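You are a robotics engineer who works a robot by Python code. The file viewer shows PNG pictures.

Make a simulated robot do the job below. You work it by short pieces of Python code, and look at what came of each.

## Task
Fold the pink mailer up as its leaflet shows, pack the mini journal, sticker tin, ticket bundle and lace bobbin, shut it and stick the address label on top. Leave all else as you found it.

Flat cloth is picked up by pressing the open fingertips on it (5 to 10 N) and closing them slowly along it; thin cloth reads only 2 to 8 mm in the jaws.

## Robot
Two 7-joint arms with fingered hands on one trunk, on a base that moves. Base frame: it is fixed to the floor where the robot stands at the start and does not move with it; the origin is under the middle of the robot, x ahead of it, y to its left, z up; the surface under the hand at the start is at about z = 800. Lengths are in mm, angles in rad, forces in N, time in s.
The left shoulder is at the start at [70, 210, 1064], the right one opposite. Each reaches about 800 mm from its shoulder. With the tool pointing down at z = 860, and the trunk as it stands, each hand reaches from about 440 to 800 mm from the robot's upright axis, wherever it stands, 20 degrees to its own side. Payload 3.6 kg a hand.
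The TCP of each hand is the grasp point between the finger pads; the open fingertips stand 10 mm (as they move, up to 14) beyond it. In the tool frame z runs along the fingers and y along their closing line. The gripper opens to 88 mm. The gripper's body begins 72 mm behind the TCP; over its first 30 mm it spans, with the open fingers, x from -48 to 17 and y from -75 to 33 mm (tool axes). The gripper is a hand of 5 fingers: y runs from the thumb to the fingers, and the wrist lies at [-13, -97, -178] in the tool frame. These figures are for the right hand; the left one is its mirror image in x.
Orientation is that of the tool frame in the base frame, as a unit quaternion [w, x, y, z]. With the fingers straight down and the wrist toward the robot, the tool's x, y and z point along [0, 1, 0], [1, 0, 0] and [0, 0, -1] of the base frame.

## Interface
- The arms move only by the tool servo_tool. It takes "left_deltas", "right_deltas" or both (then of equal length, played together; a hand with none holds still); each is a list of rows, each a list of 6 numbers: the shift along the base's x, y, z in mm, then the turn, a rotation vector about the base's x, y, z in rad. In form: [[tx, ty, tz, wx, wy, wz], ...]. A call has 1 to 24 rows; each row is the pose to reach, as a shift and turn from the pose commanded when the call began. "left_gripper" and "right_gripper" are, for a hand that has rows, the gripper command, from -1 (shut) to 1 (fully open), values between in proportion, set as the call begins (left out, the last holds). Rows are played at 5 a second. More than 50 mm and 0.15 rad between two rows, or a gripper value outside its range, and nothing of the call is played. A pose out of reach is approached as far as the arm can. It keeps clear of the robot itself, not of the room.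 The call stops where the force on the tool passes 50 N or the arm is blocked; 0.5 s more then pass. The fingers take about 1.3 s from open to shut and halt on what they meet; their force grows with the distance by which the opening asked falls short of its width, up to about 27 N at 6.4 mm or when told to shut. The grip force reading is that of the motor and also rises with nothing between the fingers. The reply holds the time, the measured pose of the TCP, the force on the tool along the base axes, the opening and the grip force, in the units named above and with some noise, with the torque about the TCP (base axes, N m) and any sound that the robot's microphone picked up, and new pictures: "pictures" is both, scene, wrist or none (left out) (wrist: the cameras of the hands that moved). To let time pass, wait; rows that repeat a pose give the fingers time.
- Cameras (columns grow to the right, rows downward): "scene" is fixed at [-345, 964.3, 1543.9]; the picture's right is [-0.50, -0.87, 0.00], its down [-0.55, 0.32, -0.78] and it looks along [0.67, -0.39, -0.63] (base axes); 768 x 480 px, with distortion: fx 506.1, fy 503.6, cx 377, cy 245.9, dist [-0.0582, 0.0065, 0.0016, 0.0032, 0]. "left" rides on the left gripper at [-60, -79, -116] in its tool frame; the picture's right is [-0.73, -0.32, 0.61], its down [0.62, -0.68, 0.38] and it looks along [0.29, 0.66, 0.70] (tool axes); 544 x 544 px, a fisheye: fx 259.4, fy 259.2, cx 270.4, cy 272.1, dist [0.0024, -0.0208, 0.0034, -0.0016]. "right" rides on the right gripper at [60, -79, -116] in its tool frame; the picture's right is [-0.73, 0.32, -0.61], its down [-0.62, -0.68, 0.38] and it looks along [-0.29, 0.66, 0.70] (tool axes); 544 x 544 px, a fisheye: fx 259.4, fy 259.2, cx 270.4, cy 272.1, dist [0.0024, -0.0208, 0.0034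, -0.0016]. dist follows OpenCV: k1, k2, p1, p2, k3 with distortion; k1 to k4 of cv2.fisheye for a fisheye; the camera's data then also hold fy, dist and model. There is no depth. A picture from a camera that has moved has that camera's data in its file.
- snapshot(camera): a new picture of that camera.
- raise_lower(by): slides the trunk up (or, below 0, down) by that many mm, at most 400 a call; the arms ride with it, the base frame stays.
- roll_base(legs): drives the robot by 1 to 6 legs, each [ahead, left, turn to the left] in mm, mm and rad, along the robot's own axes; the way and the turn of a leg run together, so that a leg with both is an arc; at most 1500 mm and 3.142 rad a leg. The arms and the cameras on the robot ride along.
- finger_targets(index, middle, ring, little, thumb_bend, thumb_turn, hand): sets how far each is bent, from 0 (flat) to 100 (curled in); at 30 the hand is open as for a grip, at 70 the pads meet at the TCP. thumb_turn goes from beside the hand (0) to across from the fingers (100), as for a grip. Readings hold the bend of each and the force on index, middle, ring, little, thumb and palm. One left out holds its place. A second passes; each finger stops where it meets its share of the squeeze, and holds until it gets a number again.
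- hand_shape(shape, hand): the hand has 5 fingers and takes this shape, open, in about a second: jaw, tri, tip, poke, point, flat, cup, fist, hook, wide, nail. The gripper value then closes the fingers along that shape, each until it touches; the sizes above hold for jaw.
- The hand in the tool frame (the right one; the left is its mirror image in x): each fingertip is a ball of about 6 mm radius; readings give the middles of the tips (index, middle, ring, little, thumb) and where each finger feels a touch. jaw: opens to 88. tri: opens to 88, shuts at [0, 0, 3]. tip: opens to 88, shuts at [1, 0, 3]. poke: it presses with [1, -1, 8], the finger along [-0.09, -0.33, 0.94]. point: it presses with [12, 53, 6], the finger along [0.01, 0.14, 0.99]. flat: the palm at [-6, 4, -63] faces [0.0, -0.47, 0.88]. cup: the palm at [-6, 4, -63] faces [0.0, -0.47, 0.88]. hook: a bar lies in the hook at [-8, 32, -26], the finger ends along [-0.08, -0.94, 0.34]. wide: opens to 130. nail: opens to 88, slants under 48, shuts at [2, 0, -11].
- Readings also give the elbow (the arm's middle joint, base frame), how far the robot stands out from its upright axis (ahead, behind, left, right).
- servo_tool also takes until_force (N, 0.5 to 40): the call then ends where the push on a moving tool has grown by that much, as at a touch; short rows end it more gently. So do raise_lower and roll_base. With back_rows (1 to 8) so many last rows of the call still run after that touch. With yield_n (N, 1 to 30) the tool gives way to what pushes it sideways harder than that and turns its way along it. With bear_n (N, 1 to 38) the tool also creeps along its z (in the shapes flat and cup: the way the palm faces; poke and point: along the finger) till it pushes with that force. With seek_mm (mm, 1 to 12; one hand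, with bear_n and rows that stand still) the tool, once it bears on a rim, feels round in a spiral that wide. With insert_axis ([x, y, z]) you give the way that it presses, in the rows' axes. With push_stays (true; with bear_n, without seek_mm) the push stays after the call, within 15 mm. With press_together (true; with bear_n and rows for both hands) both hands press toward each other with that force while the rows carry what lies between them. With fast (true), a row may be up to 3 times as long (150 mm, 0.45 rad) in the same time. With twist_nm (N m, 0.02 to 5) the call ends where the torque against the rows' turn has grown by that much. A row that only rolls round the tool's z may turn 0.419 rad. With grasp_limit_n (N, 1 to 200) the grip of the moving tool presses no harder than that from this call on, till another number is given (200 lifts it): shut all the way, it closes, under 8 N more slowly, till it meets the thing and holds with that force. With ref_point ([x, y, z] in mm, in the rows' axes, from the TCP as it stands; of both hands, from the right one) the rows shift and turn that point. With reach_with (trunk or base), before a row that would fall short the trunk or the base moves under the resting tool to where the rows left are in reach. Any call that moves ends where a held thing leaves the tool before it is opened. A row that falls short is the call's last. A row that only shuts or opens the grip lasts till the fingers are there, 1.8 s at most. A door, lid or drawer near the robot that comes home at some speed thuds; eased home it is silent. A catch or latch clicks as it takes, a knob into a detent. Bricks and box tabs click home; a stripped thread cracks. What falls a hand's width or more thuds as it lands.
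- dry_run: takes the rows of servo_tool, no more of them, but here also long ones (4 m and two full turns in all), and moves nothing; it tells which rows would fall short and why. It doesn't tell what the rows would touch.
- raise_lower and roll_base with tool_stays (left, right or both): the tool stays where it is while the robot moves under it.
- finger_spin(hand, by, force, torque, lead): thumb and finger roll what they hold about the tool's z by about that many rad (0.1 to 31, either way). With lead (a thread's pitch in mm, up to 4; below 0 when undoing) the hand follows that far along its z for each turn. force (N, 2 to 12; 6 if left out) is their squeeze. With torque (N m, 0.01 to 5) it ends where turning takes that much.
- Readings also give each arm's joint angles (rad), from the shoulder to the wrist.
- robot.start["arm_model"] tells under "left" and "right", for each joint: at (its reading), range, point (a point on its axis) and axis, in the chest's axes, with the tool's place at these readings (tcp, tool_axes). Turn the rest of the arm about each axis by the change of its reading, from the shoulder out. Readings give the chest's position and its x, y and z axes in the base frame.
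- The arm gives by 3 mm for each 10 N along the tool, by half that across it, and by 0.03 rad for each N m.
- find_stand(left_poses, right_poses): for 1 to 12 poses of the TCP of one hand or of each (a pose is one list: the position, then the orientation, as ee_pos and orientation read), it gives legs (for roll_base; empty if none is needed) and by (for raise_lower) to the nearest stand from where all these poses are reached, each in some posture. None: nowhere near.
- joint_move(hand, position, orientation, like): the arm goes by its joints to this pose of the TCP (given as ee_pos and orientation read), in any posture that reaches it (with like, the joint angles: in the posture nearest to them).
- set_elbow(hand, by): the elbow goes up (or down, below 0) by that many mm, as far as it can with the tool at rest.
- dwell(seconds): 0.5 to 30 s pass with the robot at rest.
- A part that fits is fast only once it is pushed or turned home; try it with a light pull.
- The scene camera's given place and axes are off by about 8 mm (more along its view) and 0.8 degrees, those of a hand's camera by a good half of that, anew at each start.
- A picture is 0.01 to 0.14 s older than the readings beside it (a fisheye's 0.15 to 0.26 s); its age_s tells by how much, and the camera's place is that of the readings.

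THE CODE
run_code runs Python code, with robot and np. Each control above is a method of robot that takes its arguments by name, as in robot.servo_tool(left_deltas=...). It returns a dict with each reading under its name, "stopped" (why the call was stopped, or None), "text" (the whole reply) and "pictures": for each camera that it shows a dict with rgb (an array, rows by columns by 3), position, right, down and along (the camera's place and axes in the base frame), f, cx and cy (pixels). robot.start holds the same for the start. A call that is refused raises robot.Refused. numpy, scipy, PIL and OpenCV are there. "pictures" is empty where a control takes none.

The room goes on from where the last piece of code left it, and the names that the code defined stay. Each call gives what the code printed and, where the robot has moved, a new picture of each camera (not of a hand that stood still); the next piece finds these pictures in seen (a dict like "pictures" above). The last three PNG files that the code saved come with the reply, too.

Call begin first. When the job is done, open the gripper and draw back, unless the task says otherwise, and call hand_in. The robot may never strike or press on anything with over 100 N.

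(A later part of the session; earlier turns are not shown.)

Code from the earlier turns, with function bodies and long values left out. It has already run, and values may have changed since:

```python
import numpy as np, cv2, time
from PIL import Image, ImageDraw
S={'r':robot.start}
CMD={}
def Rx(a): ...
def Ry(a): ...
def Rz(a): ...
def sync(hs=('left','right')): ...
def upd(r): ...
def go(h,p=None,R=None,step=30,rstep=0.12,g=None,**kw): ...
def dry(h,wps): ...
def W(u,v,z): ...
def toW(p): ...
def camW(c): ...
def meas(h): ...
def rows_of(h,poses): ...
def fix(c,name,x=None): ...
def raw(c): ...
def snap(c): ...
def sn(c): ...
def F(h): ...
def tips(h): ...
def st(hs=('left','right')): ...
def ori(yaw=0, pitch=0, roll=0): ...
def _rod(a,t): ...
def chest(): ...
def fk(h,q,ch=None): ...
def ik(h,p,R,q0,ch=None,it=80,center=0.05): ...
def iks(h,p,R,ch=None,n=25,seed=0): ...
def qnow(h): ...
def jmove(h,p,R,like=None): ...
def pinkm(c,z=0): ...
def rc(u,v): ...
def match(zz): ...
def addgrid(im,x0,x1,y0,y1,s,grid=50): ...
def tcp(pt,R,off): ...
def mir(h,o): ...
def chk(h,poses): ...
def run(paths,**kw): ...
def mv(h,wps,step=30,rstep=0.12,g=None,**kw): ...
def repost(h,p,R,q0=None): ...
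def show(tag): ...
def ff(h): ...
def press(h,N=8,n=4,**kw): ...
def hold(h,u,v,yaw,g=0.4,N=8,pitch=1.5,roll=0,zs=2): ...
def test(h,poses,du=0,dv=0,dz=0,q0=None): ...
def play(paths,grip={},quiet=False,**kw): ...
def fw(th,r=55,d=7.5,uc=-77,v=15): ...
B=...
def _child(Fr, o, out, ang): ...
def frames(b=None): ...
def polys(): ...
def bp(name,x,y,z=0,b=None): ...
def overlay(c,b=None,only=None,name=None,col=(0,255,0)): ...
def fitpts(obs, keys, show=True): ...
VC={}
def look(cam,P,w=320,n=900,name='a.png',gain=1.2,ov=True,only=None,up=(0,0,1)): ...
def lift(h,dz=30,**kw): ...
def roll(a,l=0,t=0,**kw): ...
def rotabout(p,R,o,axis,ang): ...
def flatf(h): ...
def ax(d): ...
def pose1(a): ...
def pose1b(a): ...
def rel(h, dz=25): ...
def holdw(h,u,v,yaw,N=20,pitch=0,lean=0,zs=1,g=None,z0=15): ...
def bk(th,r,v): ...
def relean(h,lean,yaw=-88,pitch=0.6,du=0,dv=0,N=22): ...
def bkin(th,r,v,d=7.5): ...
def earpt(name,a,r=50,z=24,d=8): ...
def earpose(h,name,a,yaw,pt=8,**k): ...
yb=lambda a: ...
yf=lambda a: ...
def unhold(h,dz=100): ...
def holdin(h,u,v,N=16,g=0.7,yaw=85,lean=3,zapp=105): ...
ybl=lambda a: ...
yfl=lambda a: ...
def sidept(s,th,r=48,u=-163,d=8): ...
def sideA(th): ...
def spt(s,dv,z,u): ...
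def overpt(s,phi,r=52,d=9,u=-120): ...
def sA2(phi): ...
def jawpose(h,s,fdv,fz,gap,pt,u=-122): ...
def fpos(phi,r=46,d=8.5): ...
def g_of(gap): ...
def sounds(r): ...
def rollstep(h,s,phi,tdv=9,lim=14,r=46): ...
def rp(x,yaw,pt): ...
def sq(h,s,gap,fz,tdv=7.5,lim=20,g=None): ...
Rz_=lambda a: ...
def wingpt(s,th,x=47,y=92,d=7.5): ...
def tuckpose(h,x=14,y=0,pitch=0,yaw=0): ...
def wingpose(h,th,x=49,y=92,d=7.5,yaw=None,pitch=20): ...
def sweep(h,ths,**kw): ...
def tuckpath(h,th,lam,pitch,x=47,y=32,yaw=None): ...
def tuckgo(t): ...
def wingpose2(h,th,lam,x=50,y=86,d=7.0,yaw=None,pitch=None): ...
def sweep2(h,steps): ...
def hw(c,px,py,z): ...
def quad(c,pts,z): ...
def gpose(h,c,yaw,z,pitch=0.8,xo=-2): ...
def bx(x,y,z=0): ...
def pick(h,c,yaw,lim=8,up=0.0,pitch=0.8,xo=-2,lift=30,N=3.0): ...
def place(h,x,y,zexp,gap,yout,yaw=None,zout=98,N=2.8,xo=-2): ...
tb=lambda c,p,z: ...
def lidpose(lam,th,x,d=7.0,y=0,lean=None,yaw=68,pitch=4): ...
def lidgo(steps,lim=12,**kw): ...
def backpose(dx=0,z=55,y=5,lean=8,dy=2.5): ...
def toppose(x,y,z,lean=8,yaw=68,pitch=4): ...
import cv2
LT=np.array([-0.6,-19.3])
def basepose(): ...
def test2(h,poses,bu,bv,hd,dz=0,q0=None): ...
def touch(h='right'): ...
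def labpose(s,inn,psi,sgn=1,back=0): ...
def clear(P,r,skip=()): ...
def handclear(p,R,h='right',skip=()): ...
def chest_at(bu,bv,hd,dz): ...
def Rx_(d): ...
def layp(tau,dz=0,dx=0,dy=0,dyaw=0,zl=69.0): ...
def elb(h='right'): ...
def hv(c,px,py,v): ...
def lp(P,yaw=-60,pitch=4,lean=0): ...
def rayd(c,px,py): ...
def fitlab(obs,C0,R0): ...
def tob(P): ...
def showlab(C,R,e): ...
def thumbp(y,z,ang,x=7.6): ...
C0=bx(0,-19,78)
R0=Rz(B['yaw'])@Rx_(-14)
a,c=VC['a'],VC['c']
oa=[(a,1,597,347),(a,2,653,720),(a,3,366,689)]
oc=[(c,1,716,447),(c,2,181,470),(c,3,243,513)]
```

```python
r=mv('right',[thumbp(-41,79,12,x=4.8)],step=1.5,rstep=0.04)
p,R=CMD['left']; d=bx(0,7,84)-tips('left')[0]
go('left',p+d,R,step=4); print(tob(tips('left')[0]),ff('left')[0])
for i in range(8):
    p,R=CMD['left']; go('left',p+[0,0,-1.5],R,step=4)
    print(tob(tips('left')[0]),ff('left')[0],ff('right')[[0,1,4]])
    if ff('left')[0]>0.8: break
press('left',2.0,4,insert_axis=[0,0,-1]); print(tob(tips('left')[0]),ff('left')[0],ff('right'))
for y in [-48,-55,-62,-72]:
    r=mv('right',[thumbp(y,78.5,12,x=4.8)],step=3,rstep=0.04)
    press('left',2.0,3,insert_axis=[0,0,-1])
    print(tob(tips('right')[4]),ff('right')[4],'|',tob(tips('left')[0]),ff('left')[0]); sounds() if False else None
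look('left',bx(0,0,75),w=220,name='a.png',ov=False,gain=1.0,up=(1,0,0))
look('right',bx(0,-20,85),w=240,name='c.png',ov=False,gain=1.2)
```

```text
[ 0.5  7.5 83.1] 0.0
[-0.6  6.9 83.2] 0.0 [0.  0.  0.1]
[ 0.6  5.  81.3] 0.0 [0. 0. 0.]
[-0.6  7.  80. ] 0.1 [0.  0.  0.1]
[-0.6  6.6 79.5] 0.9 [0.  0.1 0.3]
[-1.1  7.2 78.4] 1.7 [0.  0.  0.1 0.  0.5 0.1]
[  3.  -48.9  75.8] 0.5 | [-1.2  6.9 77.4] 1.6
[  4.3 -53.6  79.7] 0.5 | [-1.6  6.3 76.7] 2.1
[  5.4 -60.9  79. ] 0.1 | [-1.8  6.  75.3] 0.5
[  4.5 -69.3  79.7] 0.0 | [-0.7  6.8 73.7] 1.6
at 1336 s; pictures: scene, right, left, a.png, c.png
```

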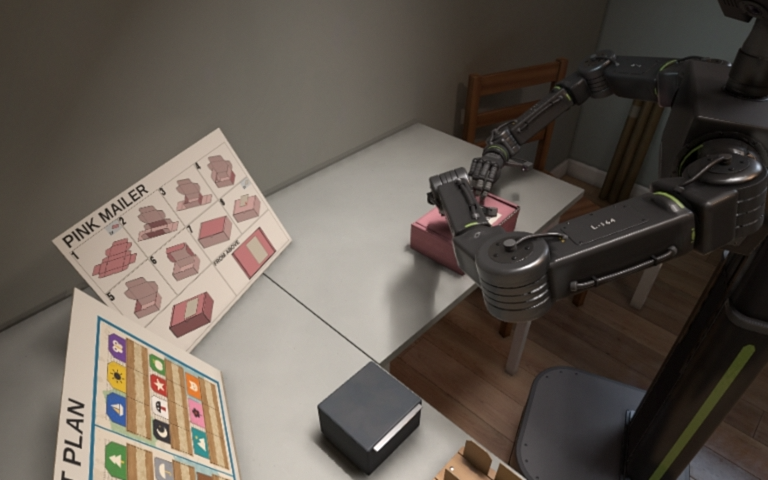

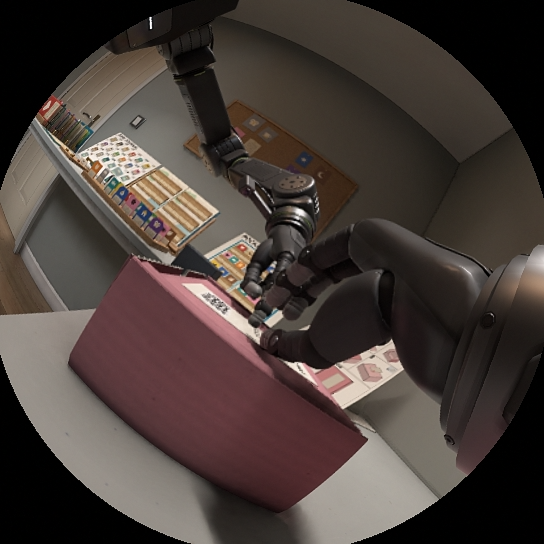

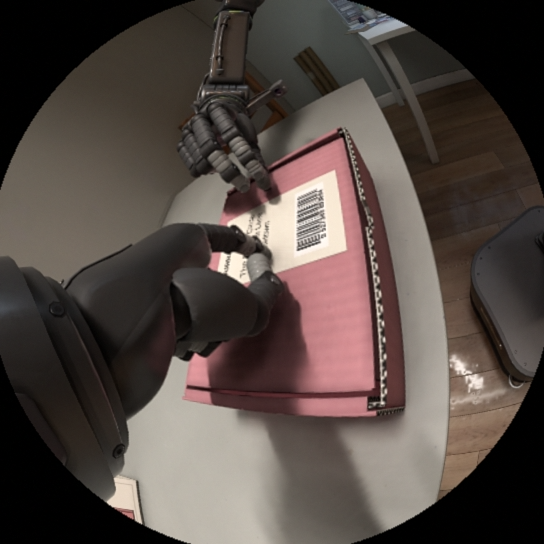

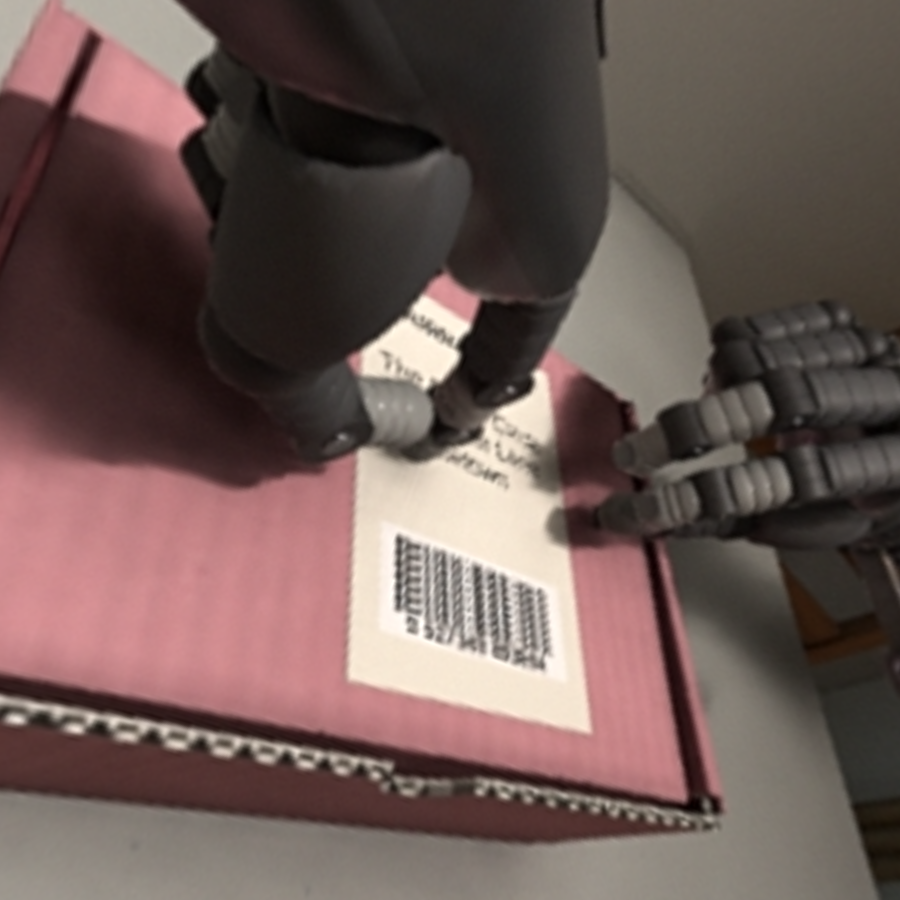

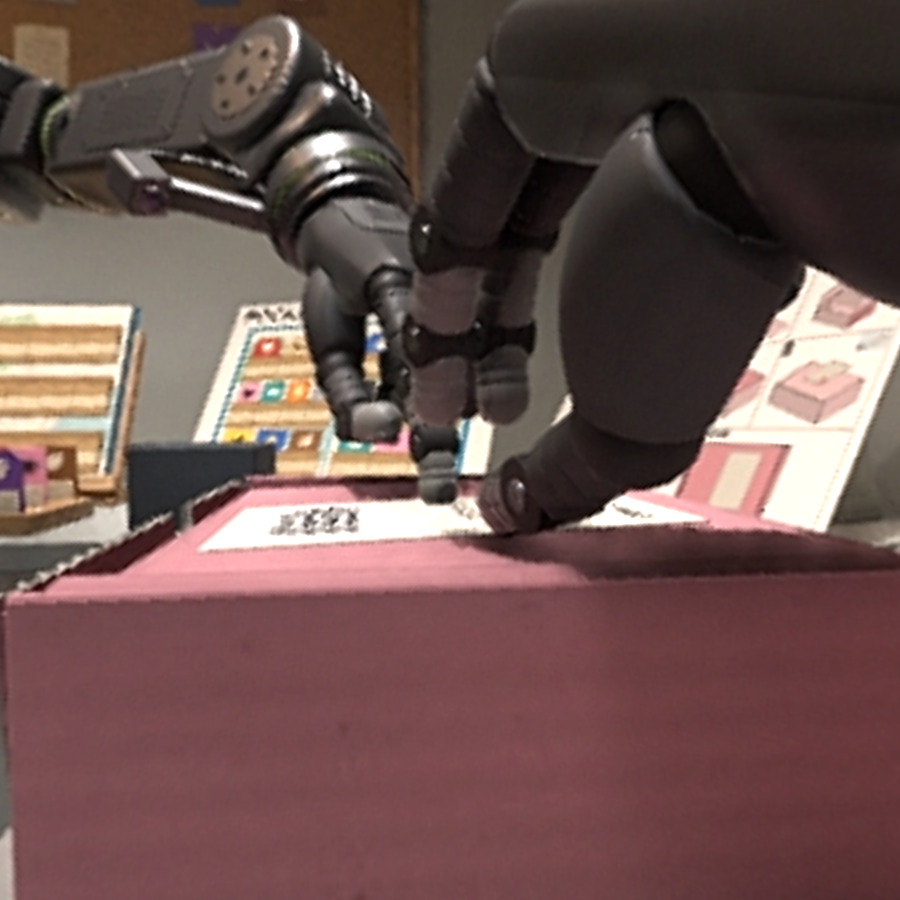

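```python
mv('right',[thumbp(-80,90,12,x=4.8),thumbp(-130,140,20,x=0)],step=15,rstep=0.08)
rel('left',20)
mv('left',[lp(bx(40,40,150),-55)],step=20)
look('left',bx(0,0,70),w=300,name='a.png',ov=False,gain=1.0,up=(1,0,0))
look('right',bx(0,0,70),w=280,name='c.png',ov=False,gain=1.1)
st()
```

```text
left p [-21.   90.3 146.6] F [ 0.4  0.1 -0.6] gap 0.0 ff [0.0, 0.0, 0.0, 0.0, 0.0, 0.0] q [1.38, 0.76, -1.45, 1.74, 1.71, -0.91, -0.44] elb [-332.  332.  322.]
right p [ -35.3 -123.3  151.3] F [ 0.  -0.3  0.3] gap 14.5 ff [0.0, 0.0, 0.0, 0.0, 0.0, 0.1] q [1.54, 1.12, -2.04, 1.84, 0.11, 0.8, 1.07] elb [-110. -519.  349.]
at 1340 s; pictures: scene, right, left, a.png, c.png
```

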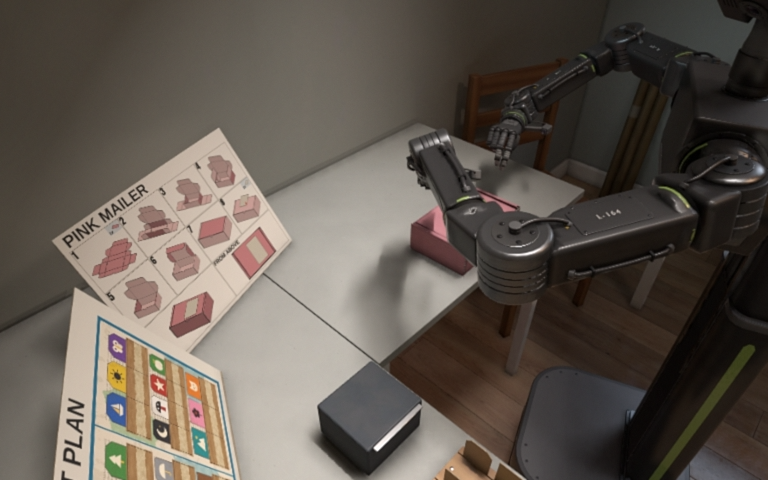

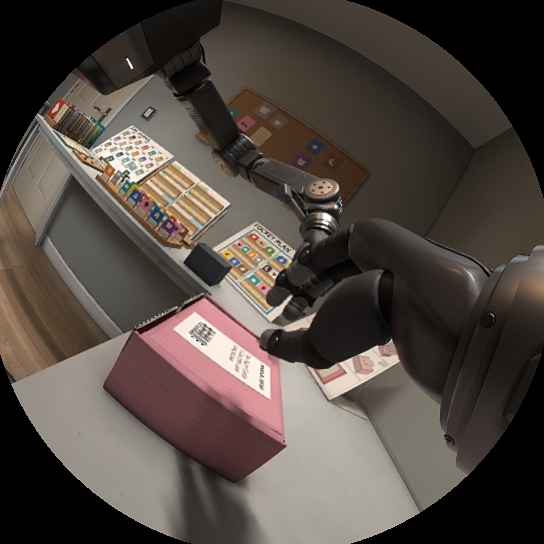

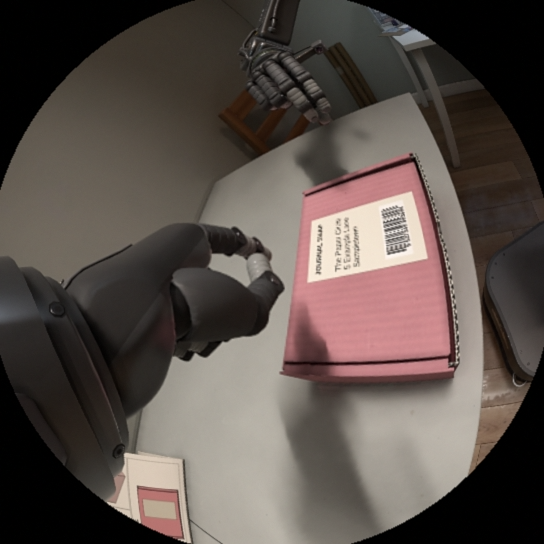

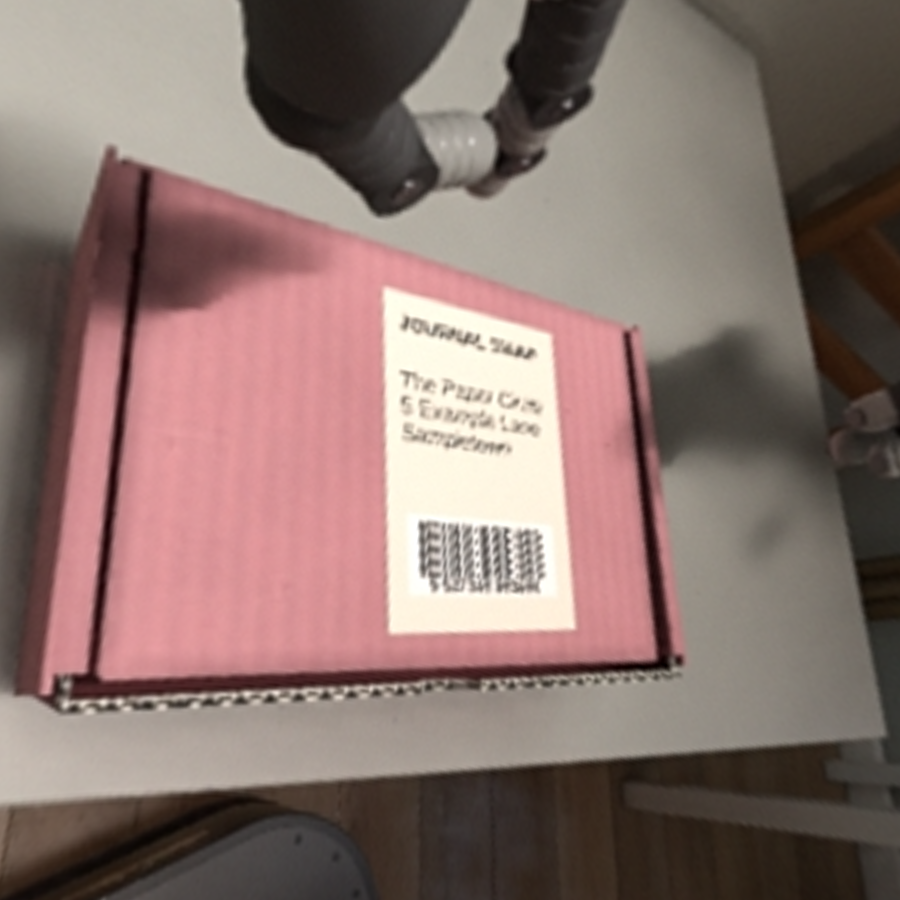

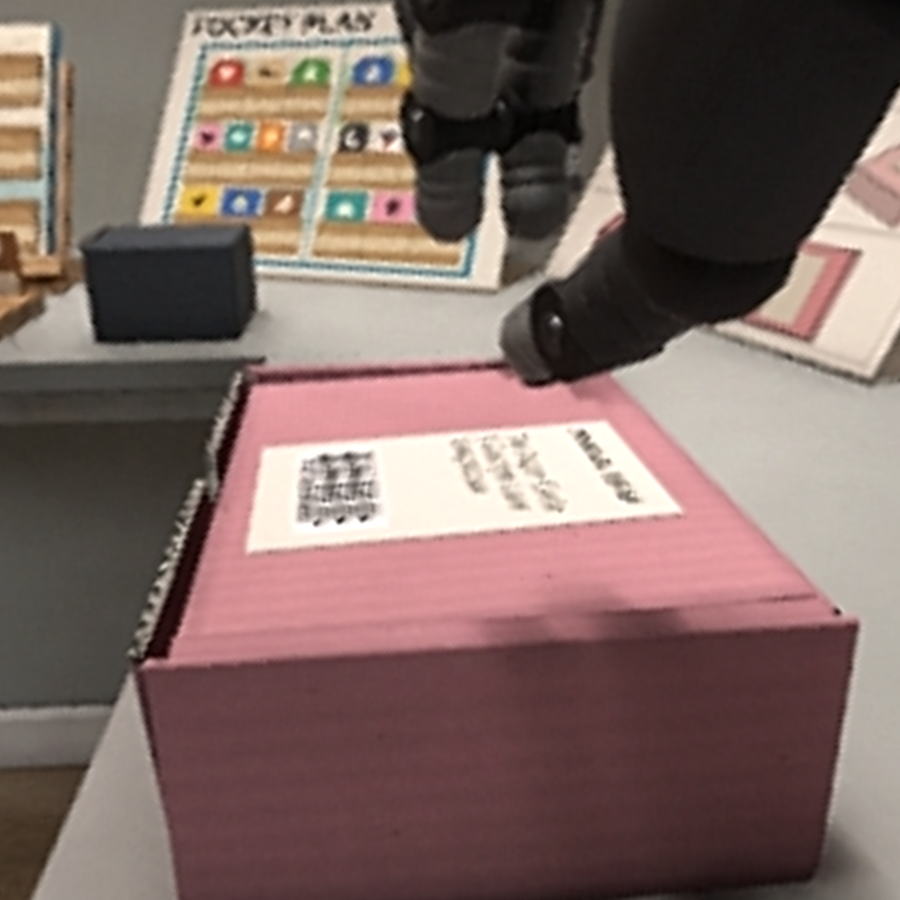

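```python
Hh=cv2.getPerspectiveTransform(np.float32([(151,171),(624,332),(658,662),(100,680)]),np.float32([(69.5,98),(69.5,-98),(-69,-98),(-69,98)]))
Lq=cv2.perspectiveTransform(np.float32([[(383,286),(552,333),(577,629),(389,633)]]),Hh)[0]; print(Lq,Lq.mean(0),'target',LT)
def lidz(x): return 68.0+x*0.033
def dab(x,y,N=6,n=6):
    mv('left',[lp(bx(x,y,lidz(x)+20),-60),lp(bx(x,y,lidz(x)+9),-60)],step=15)
    r=press('left',N,n,insert_axis=[0,0,-1])
    t=r['text']; print((x,y),tob(tips('left')[0]),ff('left')[0],F('left'),[l for l in t.split('\n') if 'sound' in l.lower() or 'heard' in l.lower()])
    rel('left',14)
dab(-1,-17,6,10)
look('left',bx(0,0,70),w=260,name='a.png',ov=False,gain=1.0,up=(1,0,0))
look('right',bx(0,0,70),w=280,name='c.png',ov=False,gain=1.1)
```

```text
[[ 55.7  22.4]
 [ 58.  -54.7]
 [-56.8 -56.3]
 [-58.3  20.7]] [ -0.4 -17. ] target [ -0.6 -19.3]
(-1, -17) [ -2.5 -19.5  74.5] 7.1 [-0.7  2.5  7.5] []
at 1346 s; pictures: scene, left, a.png, c.png
```

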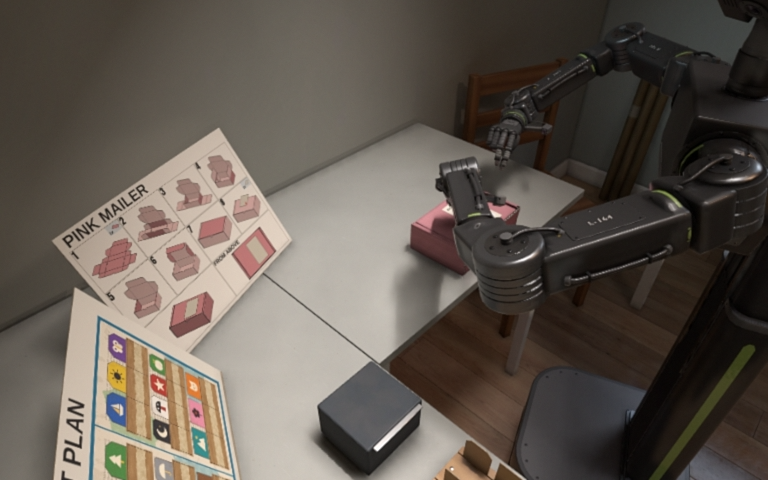

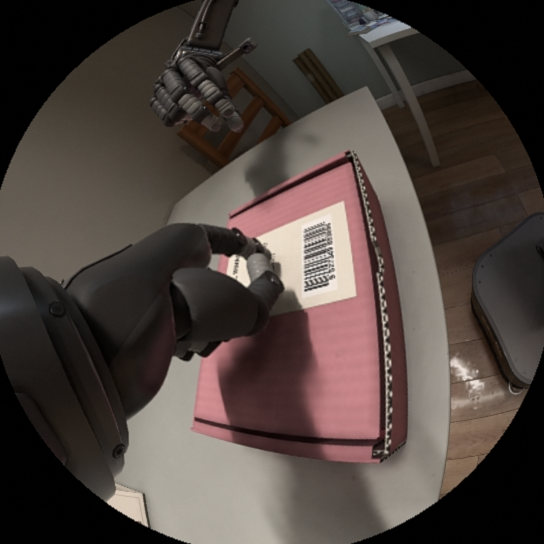

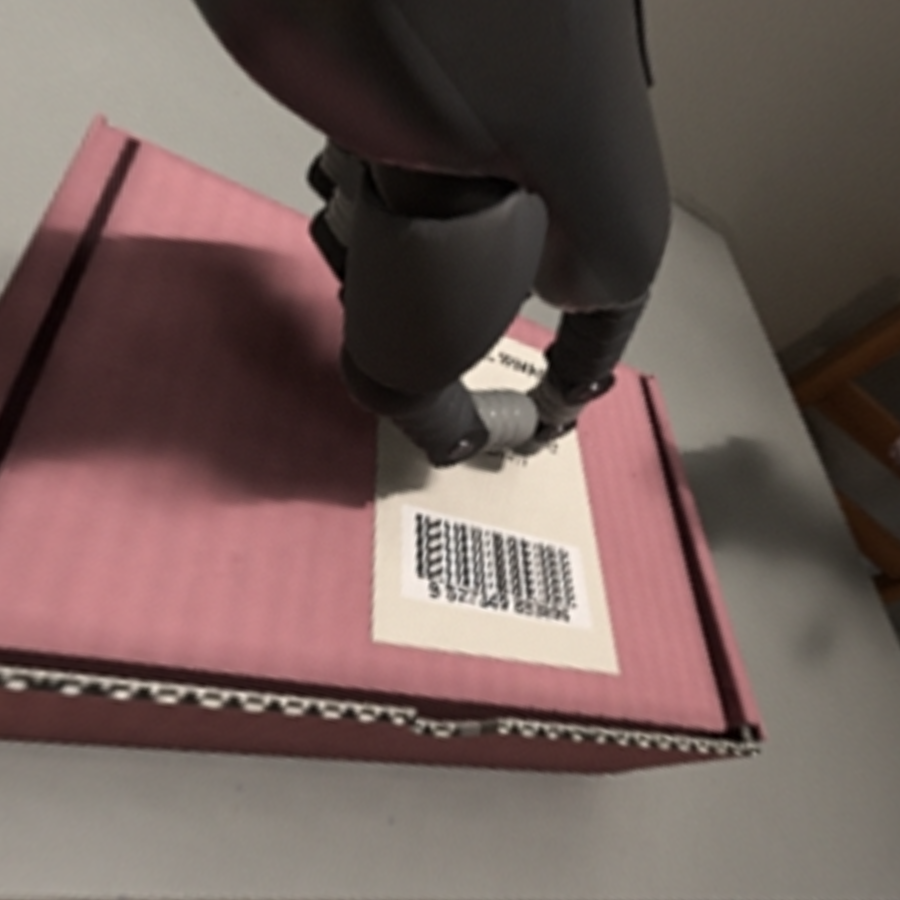

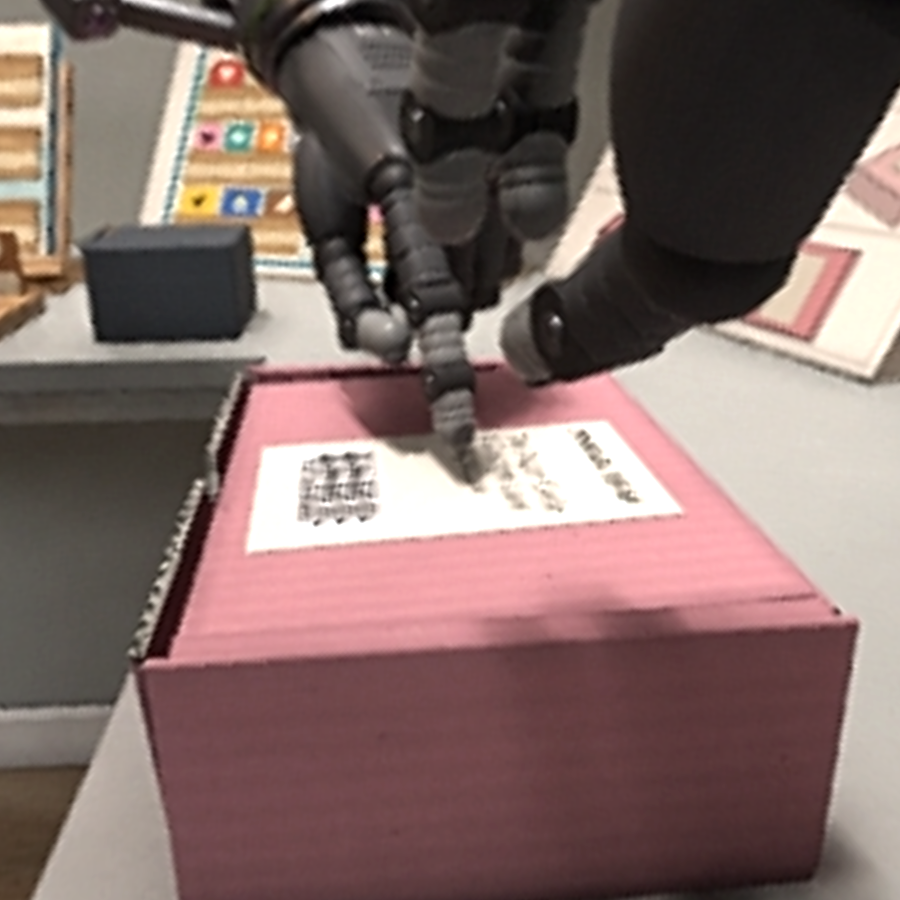

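```python
for x,y,N,n in [(42,8,8,9),(42,-40,8,9),(-44,-40,8,9),(-44,8,8,9),(0,-15,12,14)]:
    dab(x,y,N,n)
look('left',bx(0,0,70),w=260,name='a.png',ov=False,gain=1.0,up=(1,0,0))
look('right',bx(0,0,70),w=280,name='c.png',ov=False,gain=1.1)
```

```text
(42, 8) [44.   7.1 74.9] 8.8 [-0.1  1.9  9.8] []
(42, -40) [ 44.5 -41.2  74.7] 8.0 [0.3 1.3 8.8] []
(-44, -40) [-43.9 -42.9  71.1] 8.2 [0.2 2.5 8.1] []
(-44, 8) [-43.    6.6  73.3] 7.0 [-1.5  1.6  8. ] []
(0, -15) [  1.  -17.7  74.1] 11.9 [-1.3  1.8 11.8] []
at 1375 s; pictures: scene, left, a.png, c.png
```

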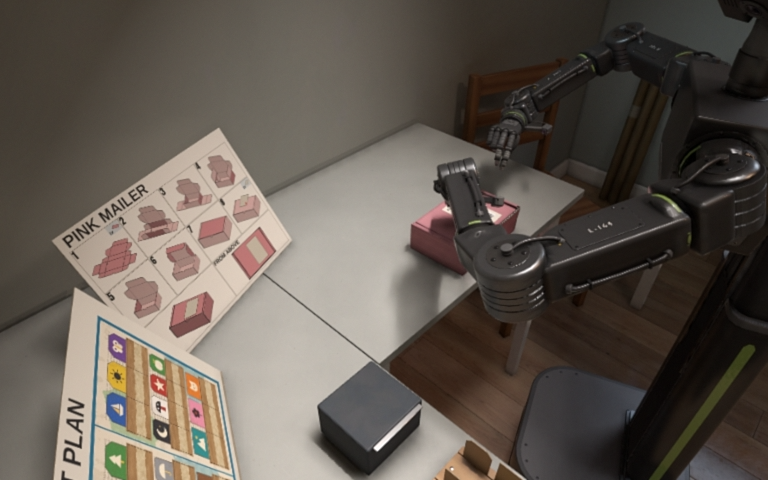

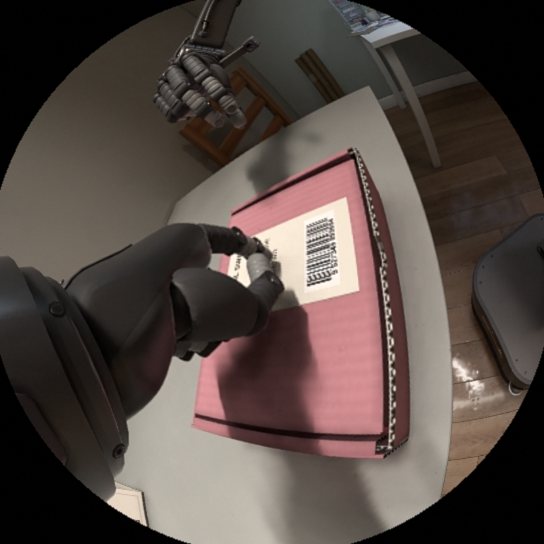

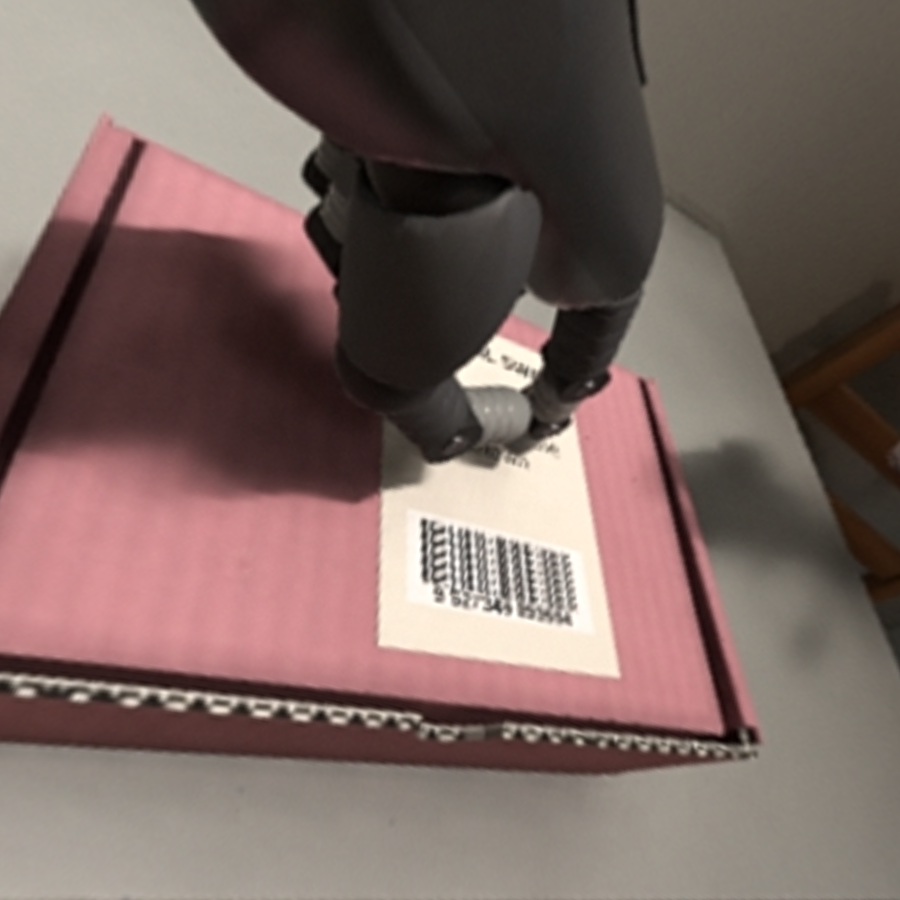

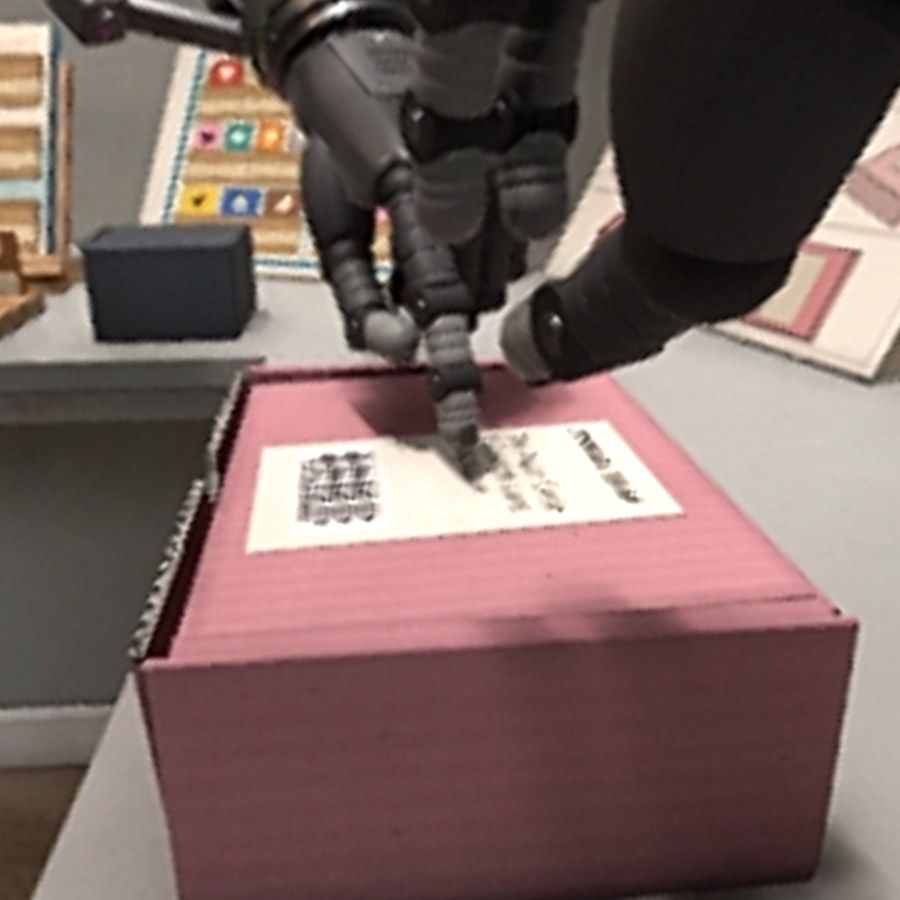

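```python
before=np.array(Image.open('c.png')).astype(float)
mv('left',[lp(bx(0,-12,lidz(0)+9),-60)],step=10)
press('left',2.5,5,insert_axis=[0,0,-1]); t0=tips('left')[0]; print(tob(t0),ff('left')[0],F('left'))
p,R=CMD['left']; dv=Rz(B['yaw'])@np.array([0,-1.,0])
r=play({'left':[(p+dv*k,R) for k in [1,2,3,4,5,6,6,6]]},bear_n=2.5,insert_axis=[0,0,-1])
print(tob(tips('left')[0]),ff('left')[0],F('left'),S['r'].get('left_mean force'))
rel('left',14)
mv('left',[lp(bx(40,40,150),-55)],step=20)
look('left',bx(0,0,70),w=300,name='a.png',ov=False,gain=1.0,up=(1,0,0))
look('right',bx(0,0,70),w=280,name='c.png',ov=False,gain=1.1)
```

```text
[  0.1 -13.2  75. ] 1.7 [-0.3  0.2  1.2]
[ -0.2 -15.7  74.3] 2.5 [1.  1.  2.2] [-0.38, 1.75, 2.94]
at 1381 s; pictures: scene, left, a.png, c.png
```

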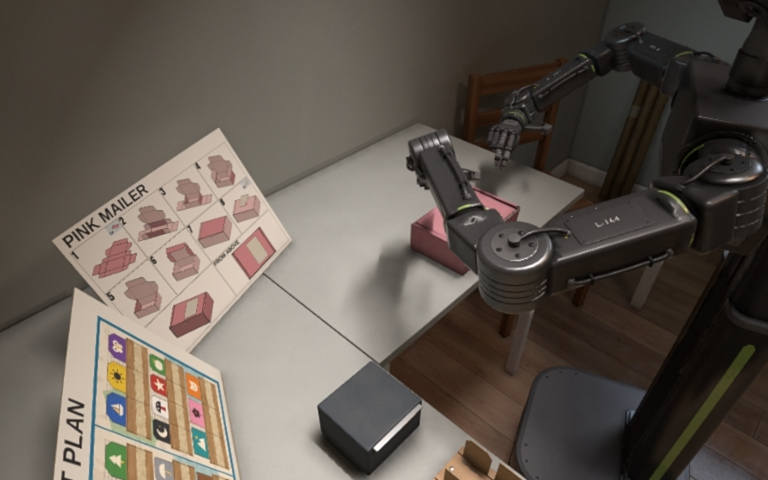

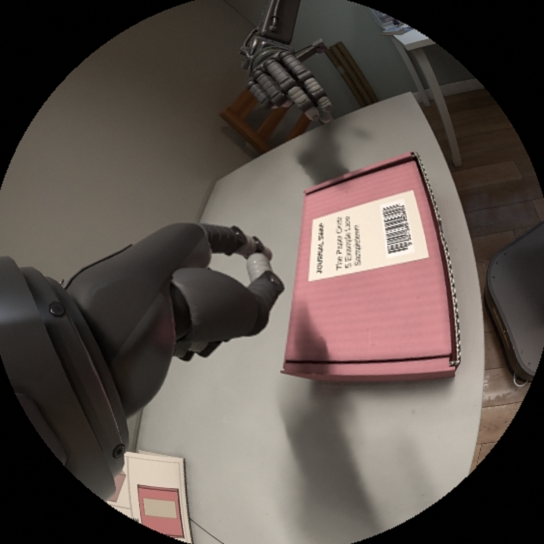

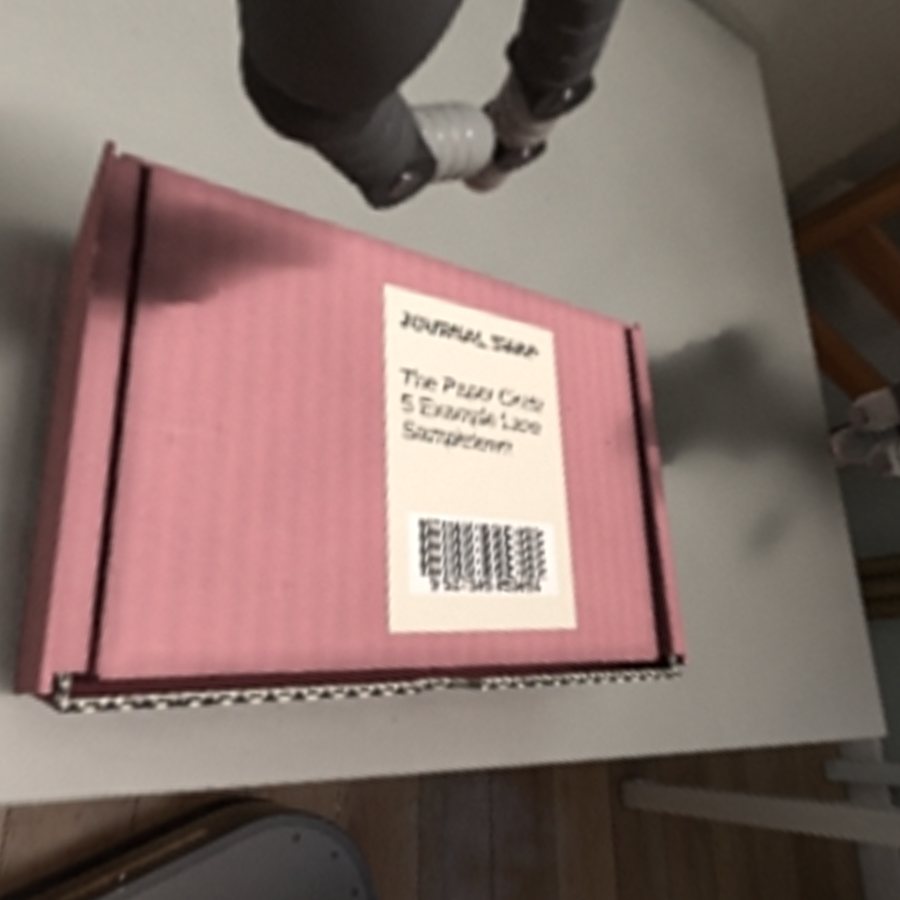

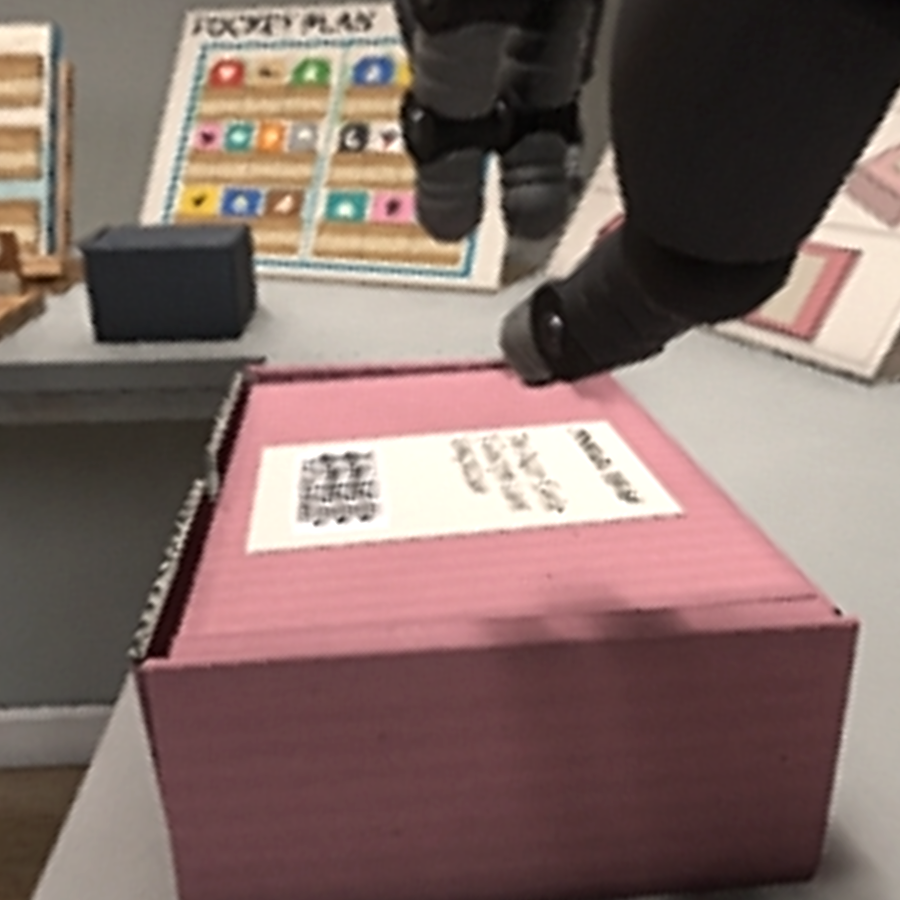

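```python
mv('left',[lp(bx(0,-5,lidz(0)+30),-60),lp(bx(0,-5,lidz(0)+9),-60)],step=15)
press('left',2.5,6,insert_axis=[0,0,-1]); t0=tips('left')[0]; print(tob(t0),ff('left')[0],F('left'))
p,R=CMD['left']
r=play({'left':[(p+dv*k,R) for k in [2,4,6,8,10,12,14,16,16,16]]},bear_n=2.5,insert_axis=[0,0,-1])
print(tob(tips('left')[0]),ff('left')[0],F('left'),S['r'].get('left_mean force'))
rel('left',14)
mv('left',[lp(bx(40,40,150),-55)],step=20)
look('left',bx(0,0,70),w=300,name='a.png',ov=False,gain=1.0,up=(1,0,0))
look('right',bx(0,0,70),w=280,name='c.png',ov=False,gain=1.1)
```

```text
[ 1.5 -6.  73.8] 2.3 [-0.8  0.2  2.3]
[  1.1 -22.2  75.4] 2.2 [0.9 1.2 2.3] [-0.2, 0.77, 2.27]
at 1389 s; pictures: scene, left, a.png, c.png
```

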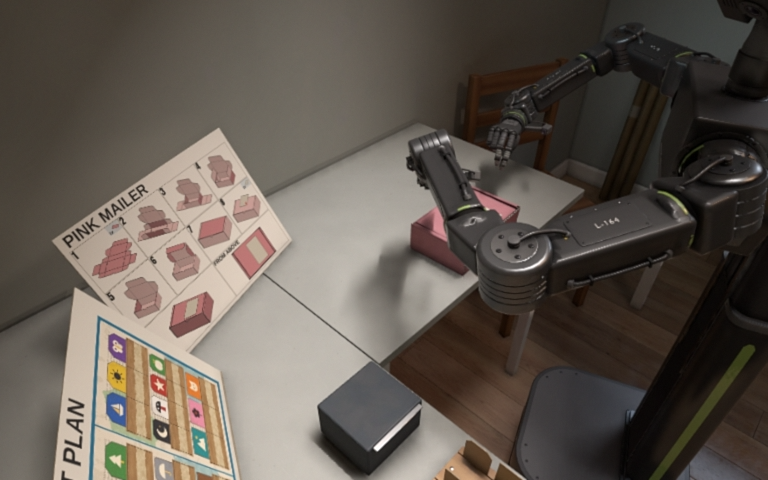

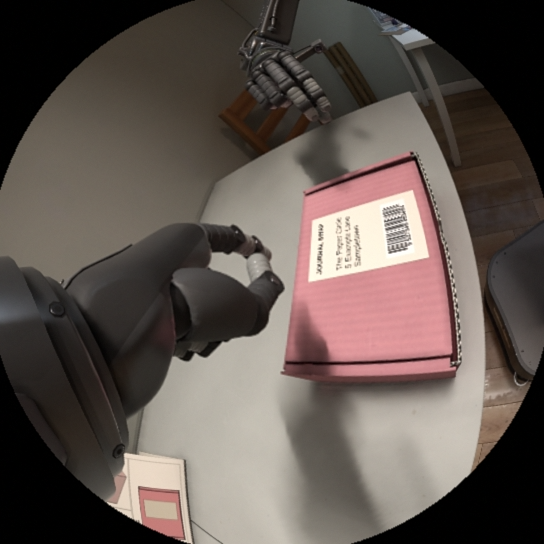

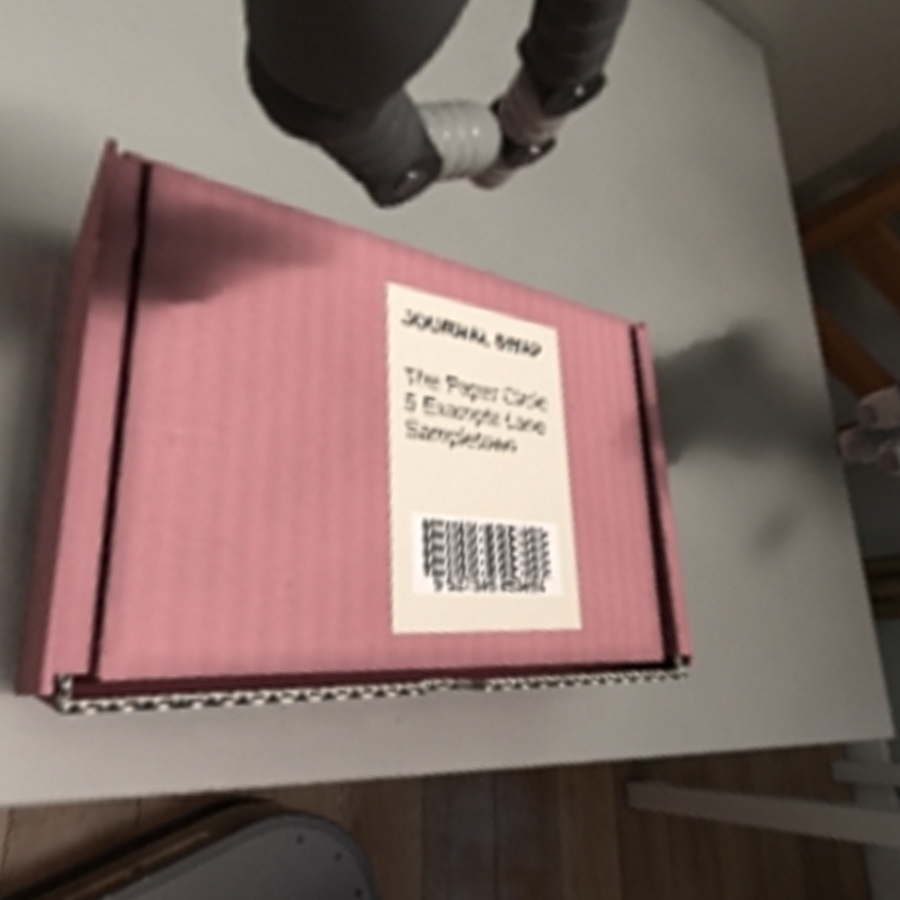

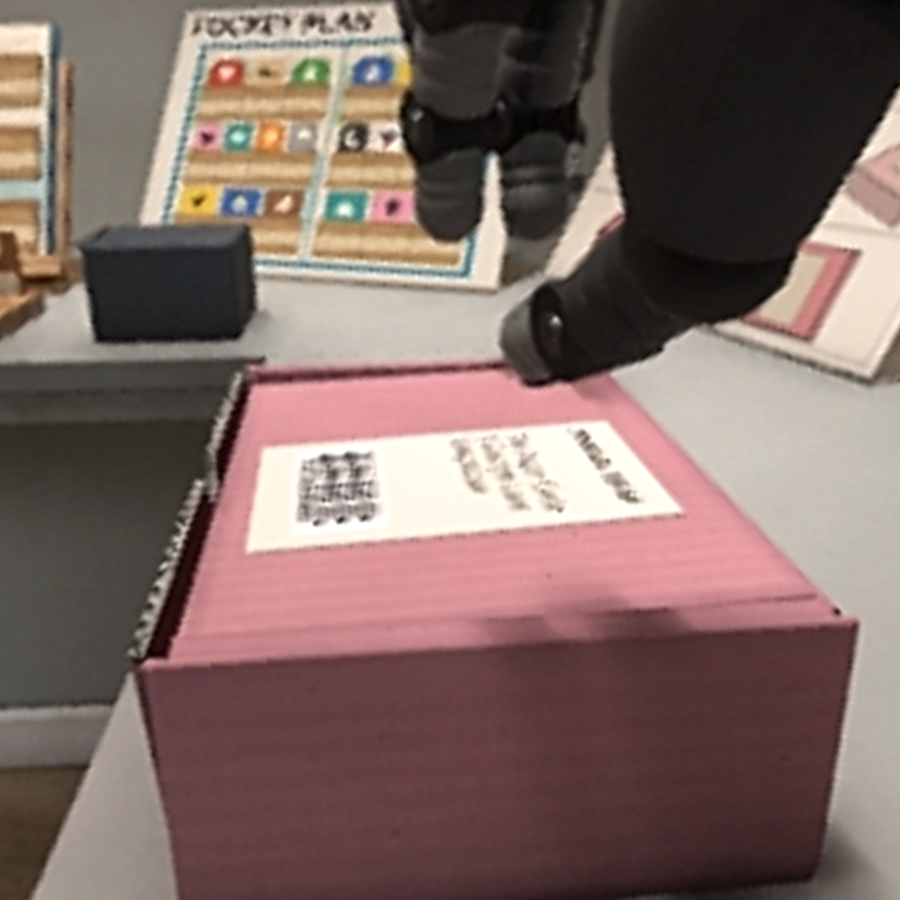

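```python
pr,Rr=CMD['right']
mv('right',[(pr+[-10,-50,70],Rr),(np.array([-70,-230,230.]),Rz(-35)@Rr)],step=25,rstep=0.1,g=1.0)
mv('left',[(np.array([-60,190,230.]),ori(-45,3))],step=25)
for h in ['left','right']:
    for i in range(2): upd(robot.hand_shape(shape='jaw',hand=h))
sync()
play({'left':[CMD['left']]*3,'right':[CMD['right']]*3},grip={'left':1.0,'right':1.0})
roll(-110,0,0)
upd(robot.dwell(seconds=4))
st()
look('left',bx(0,0,50),w=330,name='a.png',ov=False,gain=1.0)
look('right',bx(0,0,50),w=330,name='c.png',ov=False,gain=1.1)
look('scene',np.array([-170,260,40.]),w=1000,name='b.png',ov=False,gain=1.1)
```

```text
base [-587.8 -188.4] 20.1 None
left p [-163.8  154.   231.2] F [-0.4  0.2  0.8] gap 83.3 ff [0.0, 0.0, 0.1, 0.0, 0.0, 0.0] q [1.41, 1.01, -1.23, 1.8, 1.78, -1.13, -0.4] elb [-502.  324.  342.]
right p [-173.4 -264.8  230.6] F [ 0.4 -0.2  0.2] gap 87.9 ff [0.0, 0.0, 0.1, 0.0, 0.0, 0.0] q [1.72, 1.9, -2.0, 2.45, -0.29, 0.34, 1.57] elb [-415. -667.  341.]
at 1404 s; pictures: scene, right, left, a.png, c.png, b.png
```

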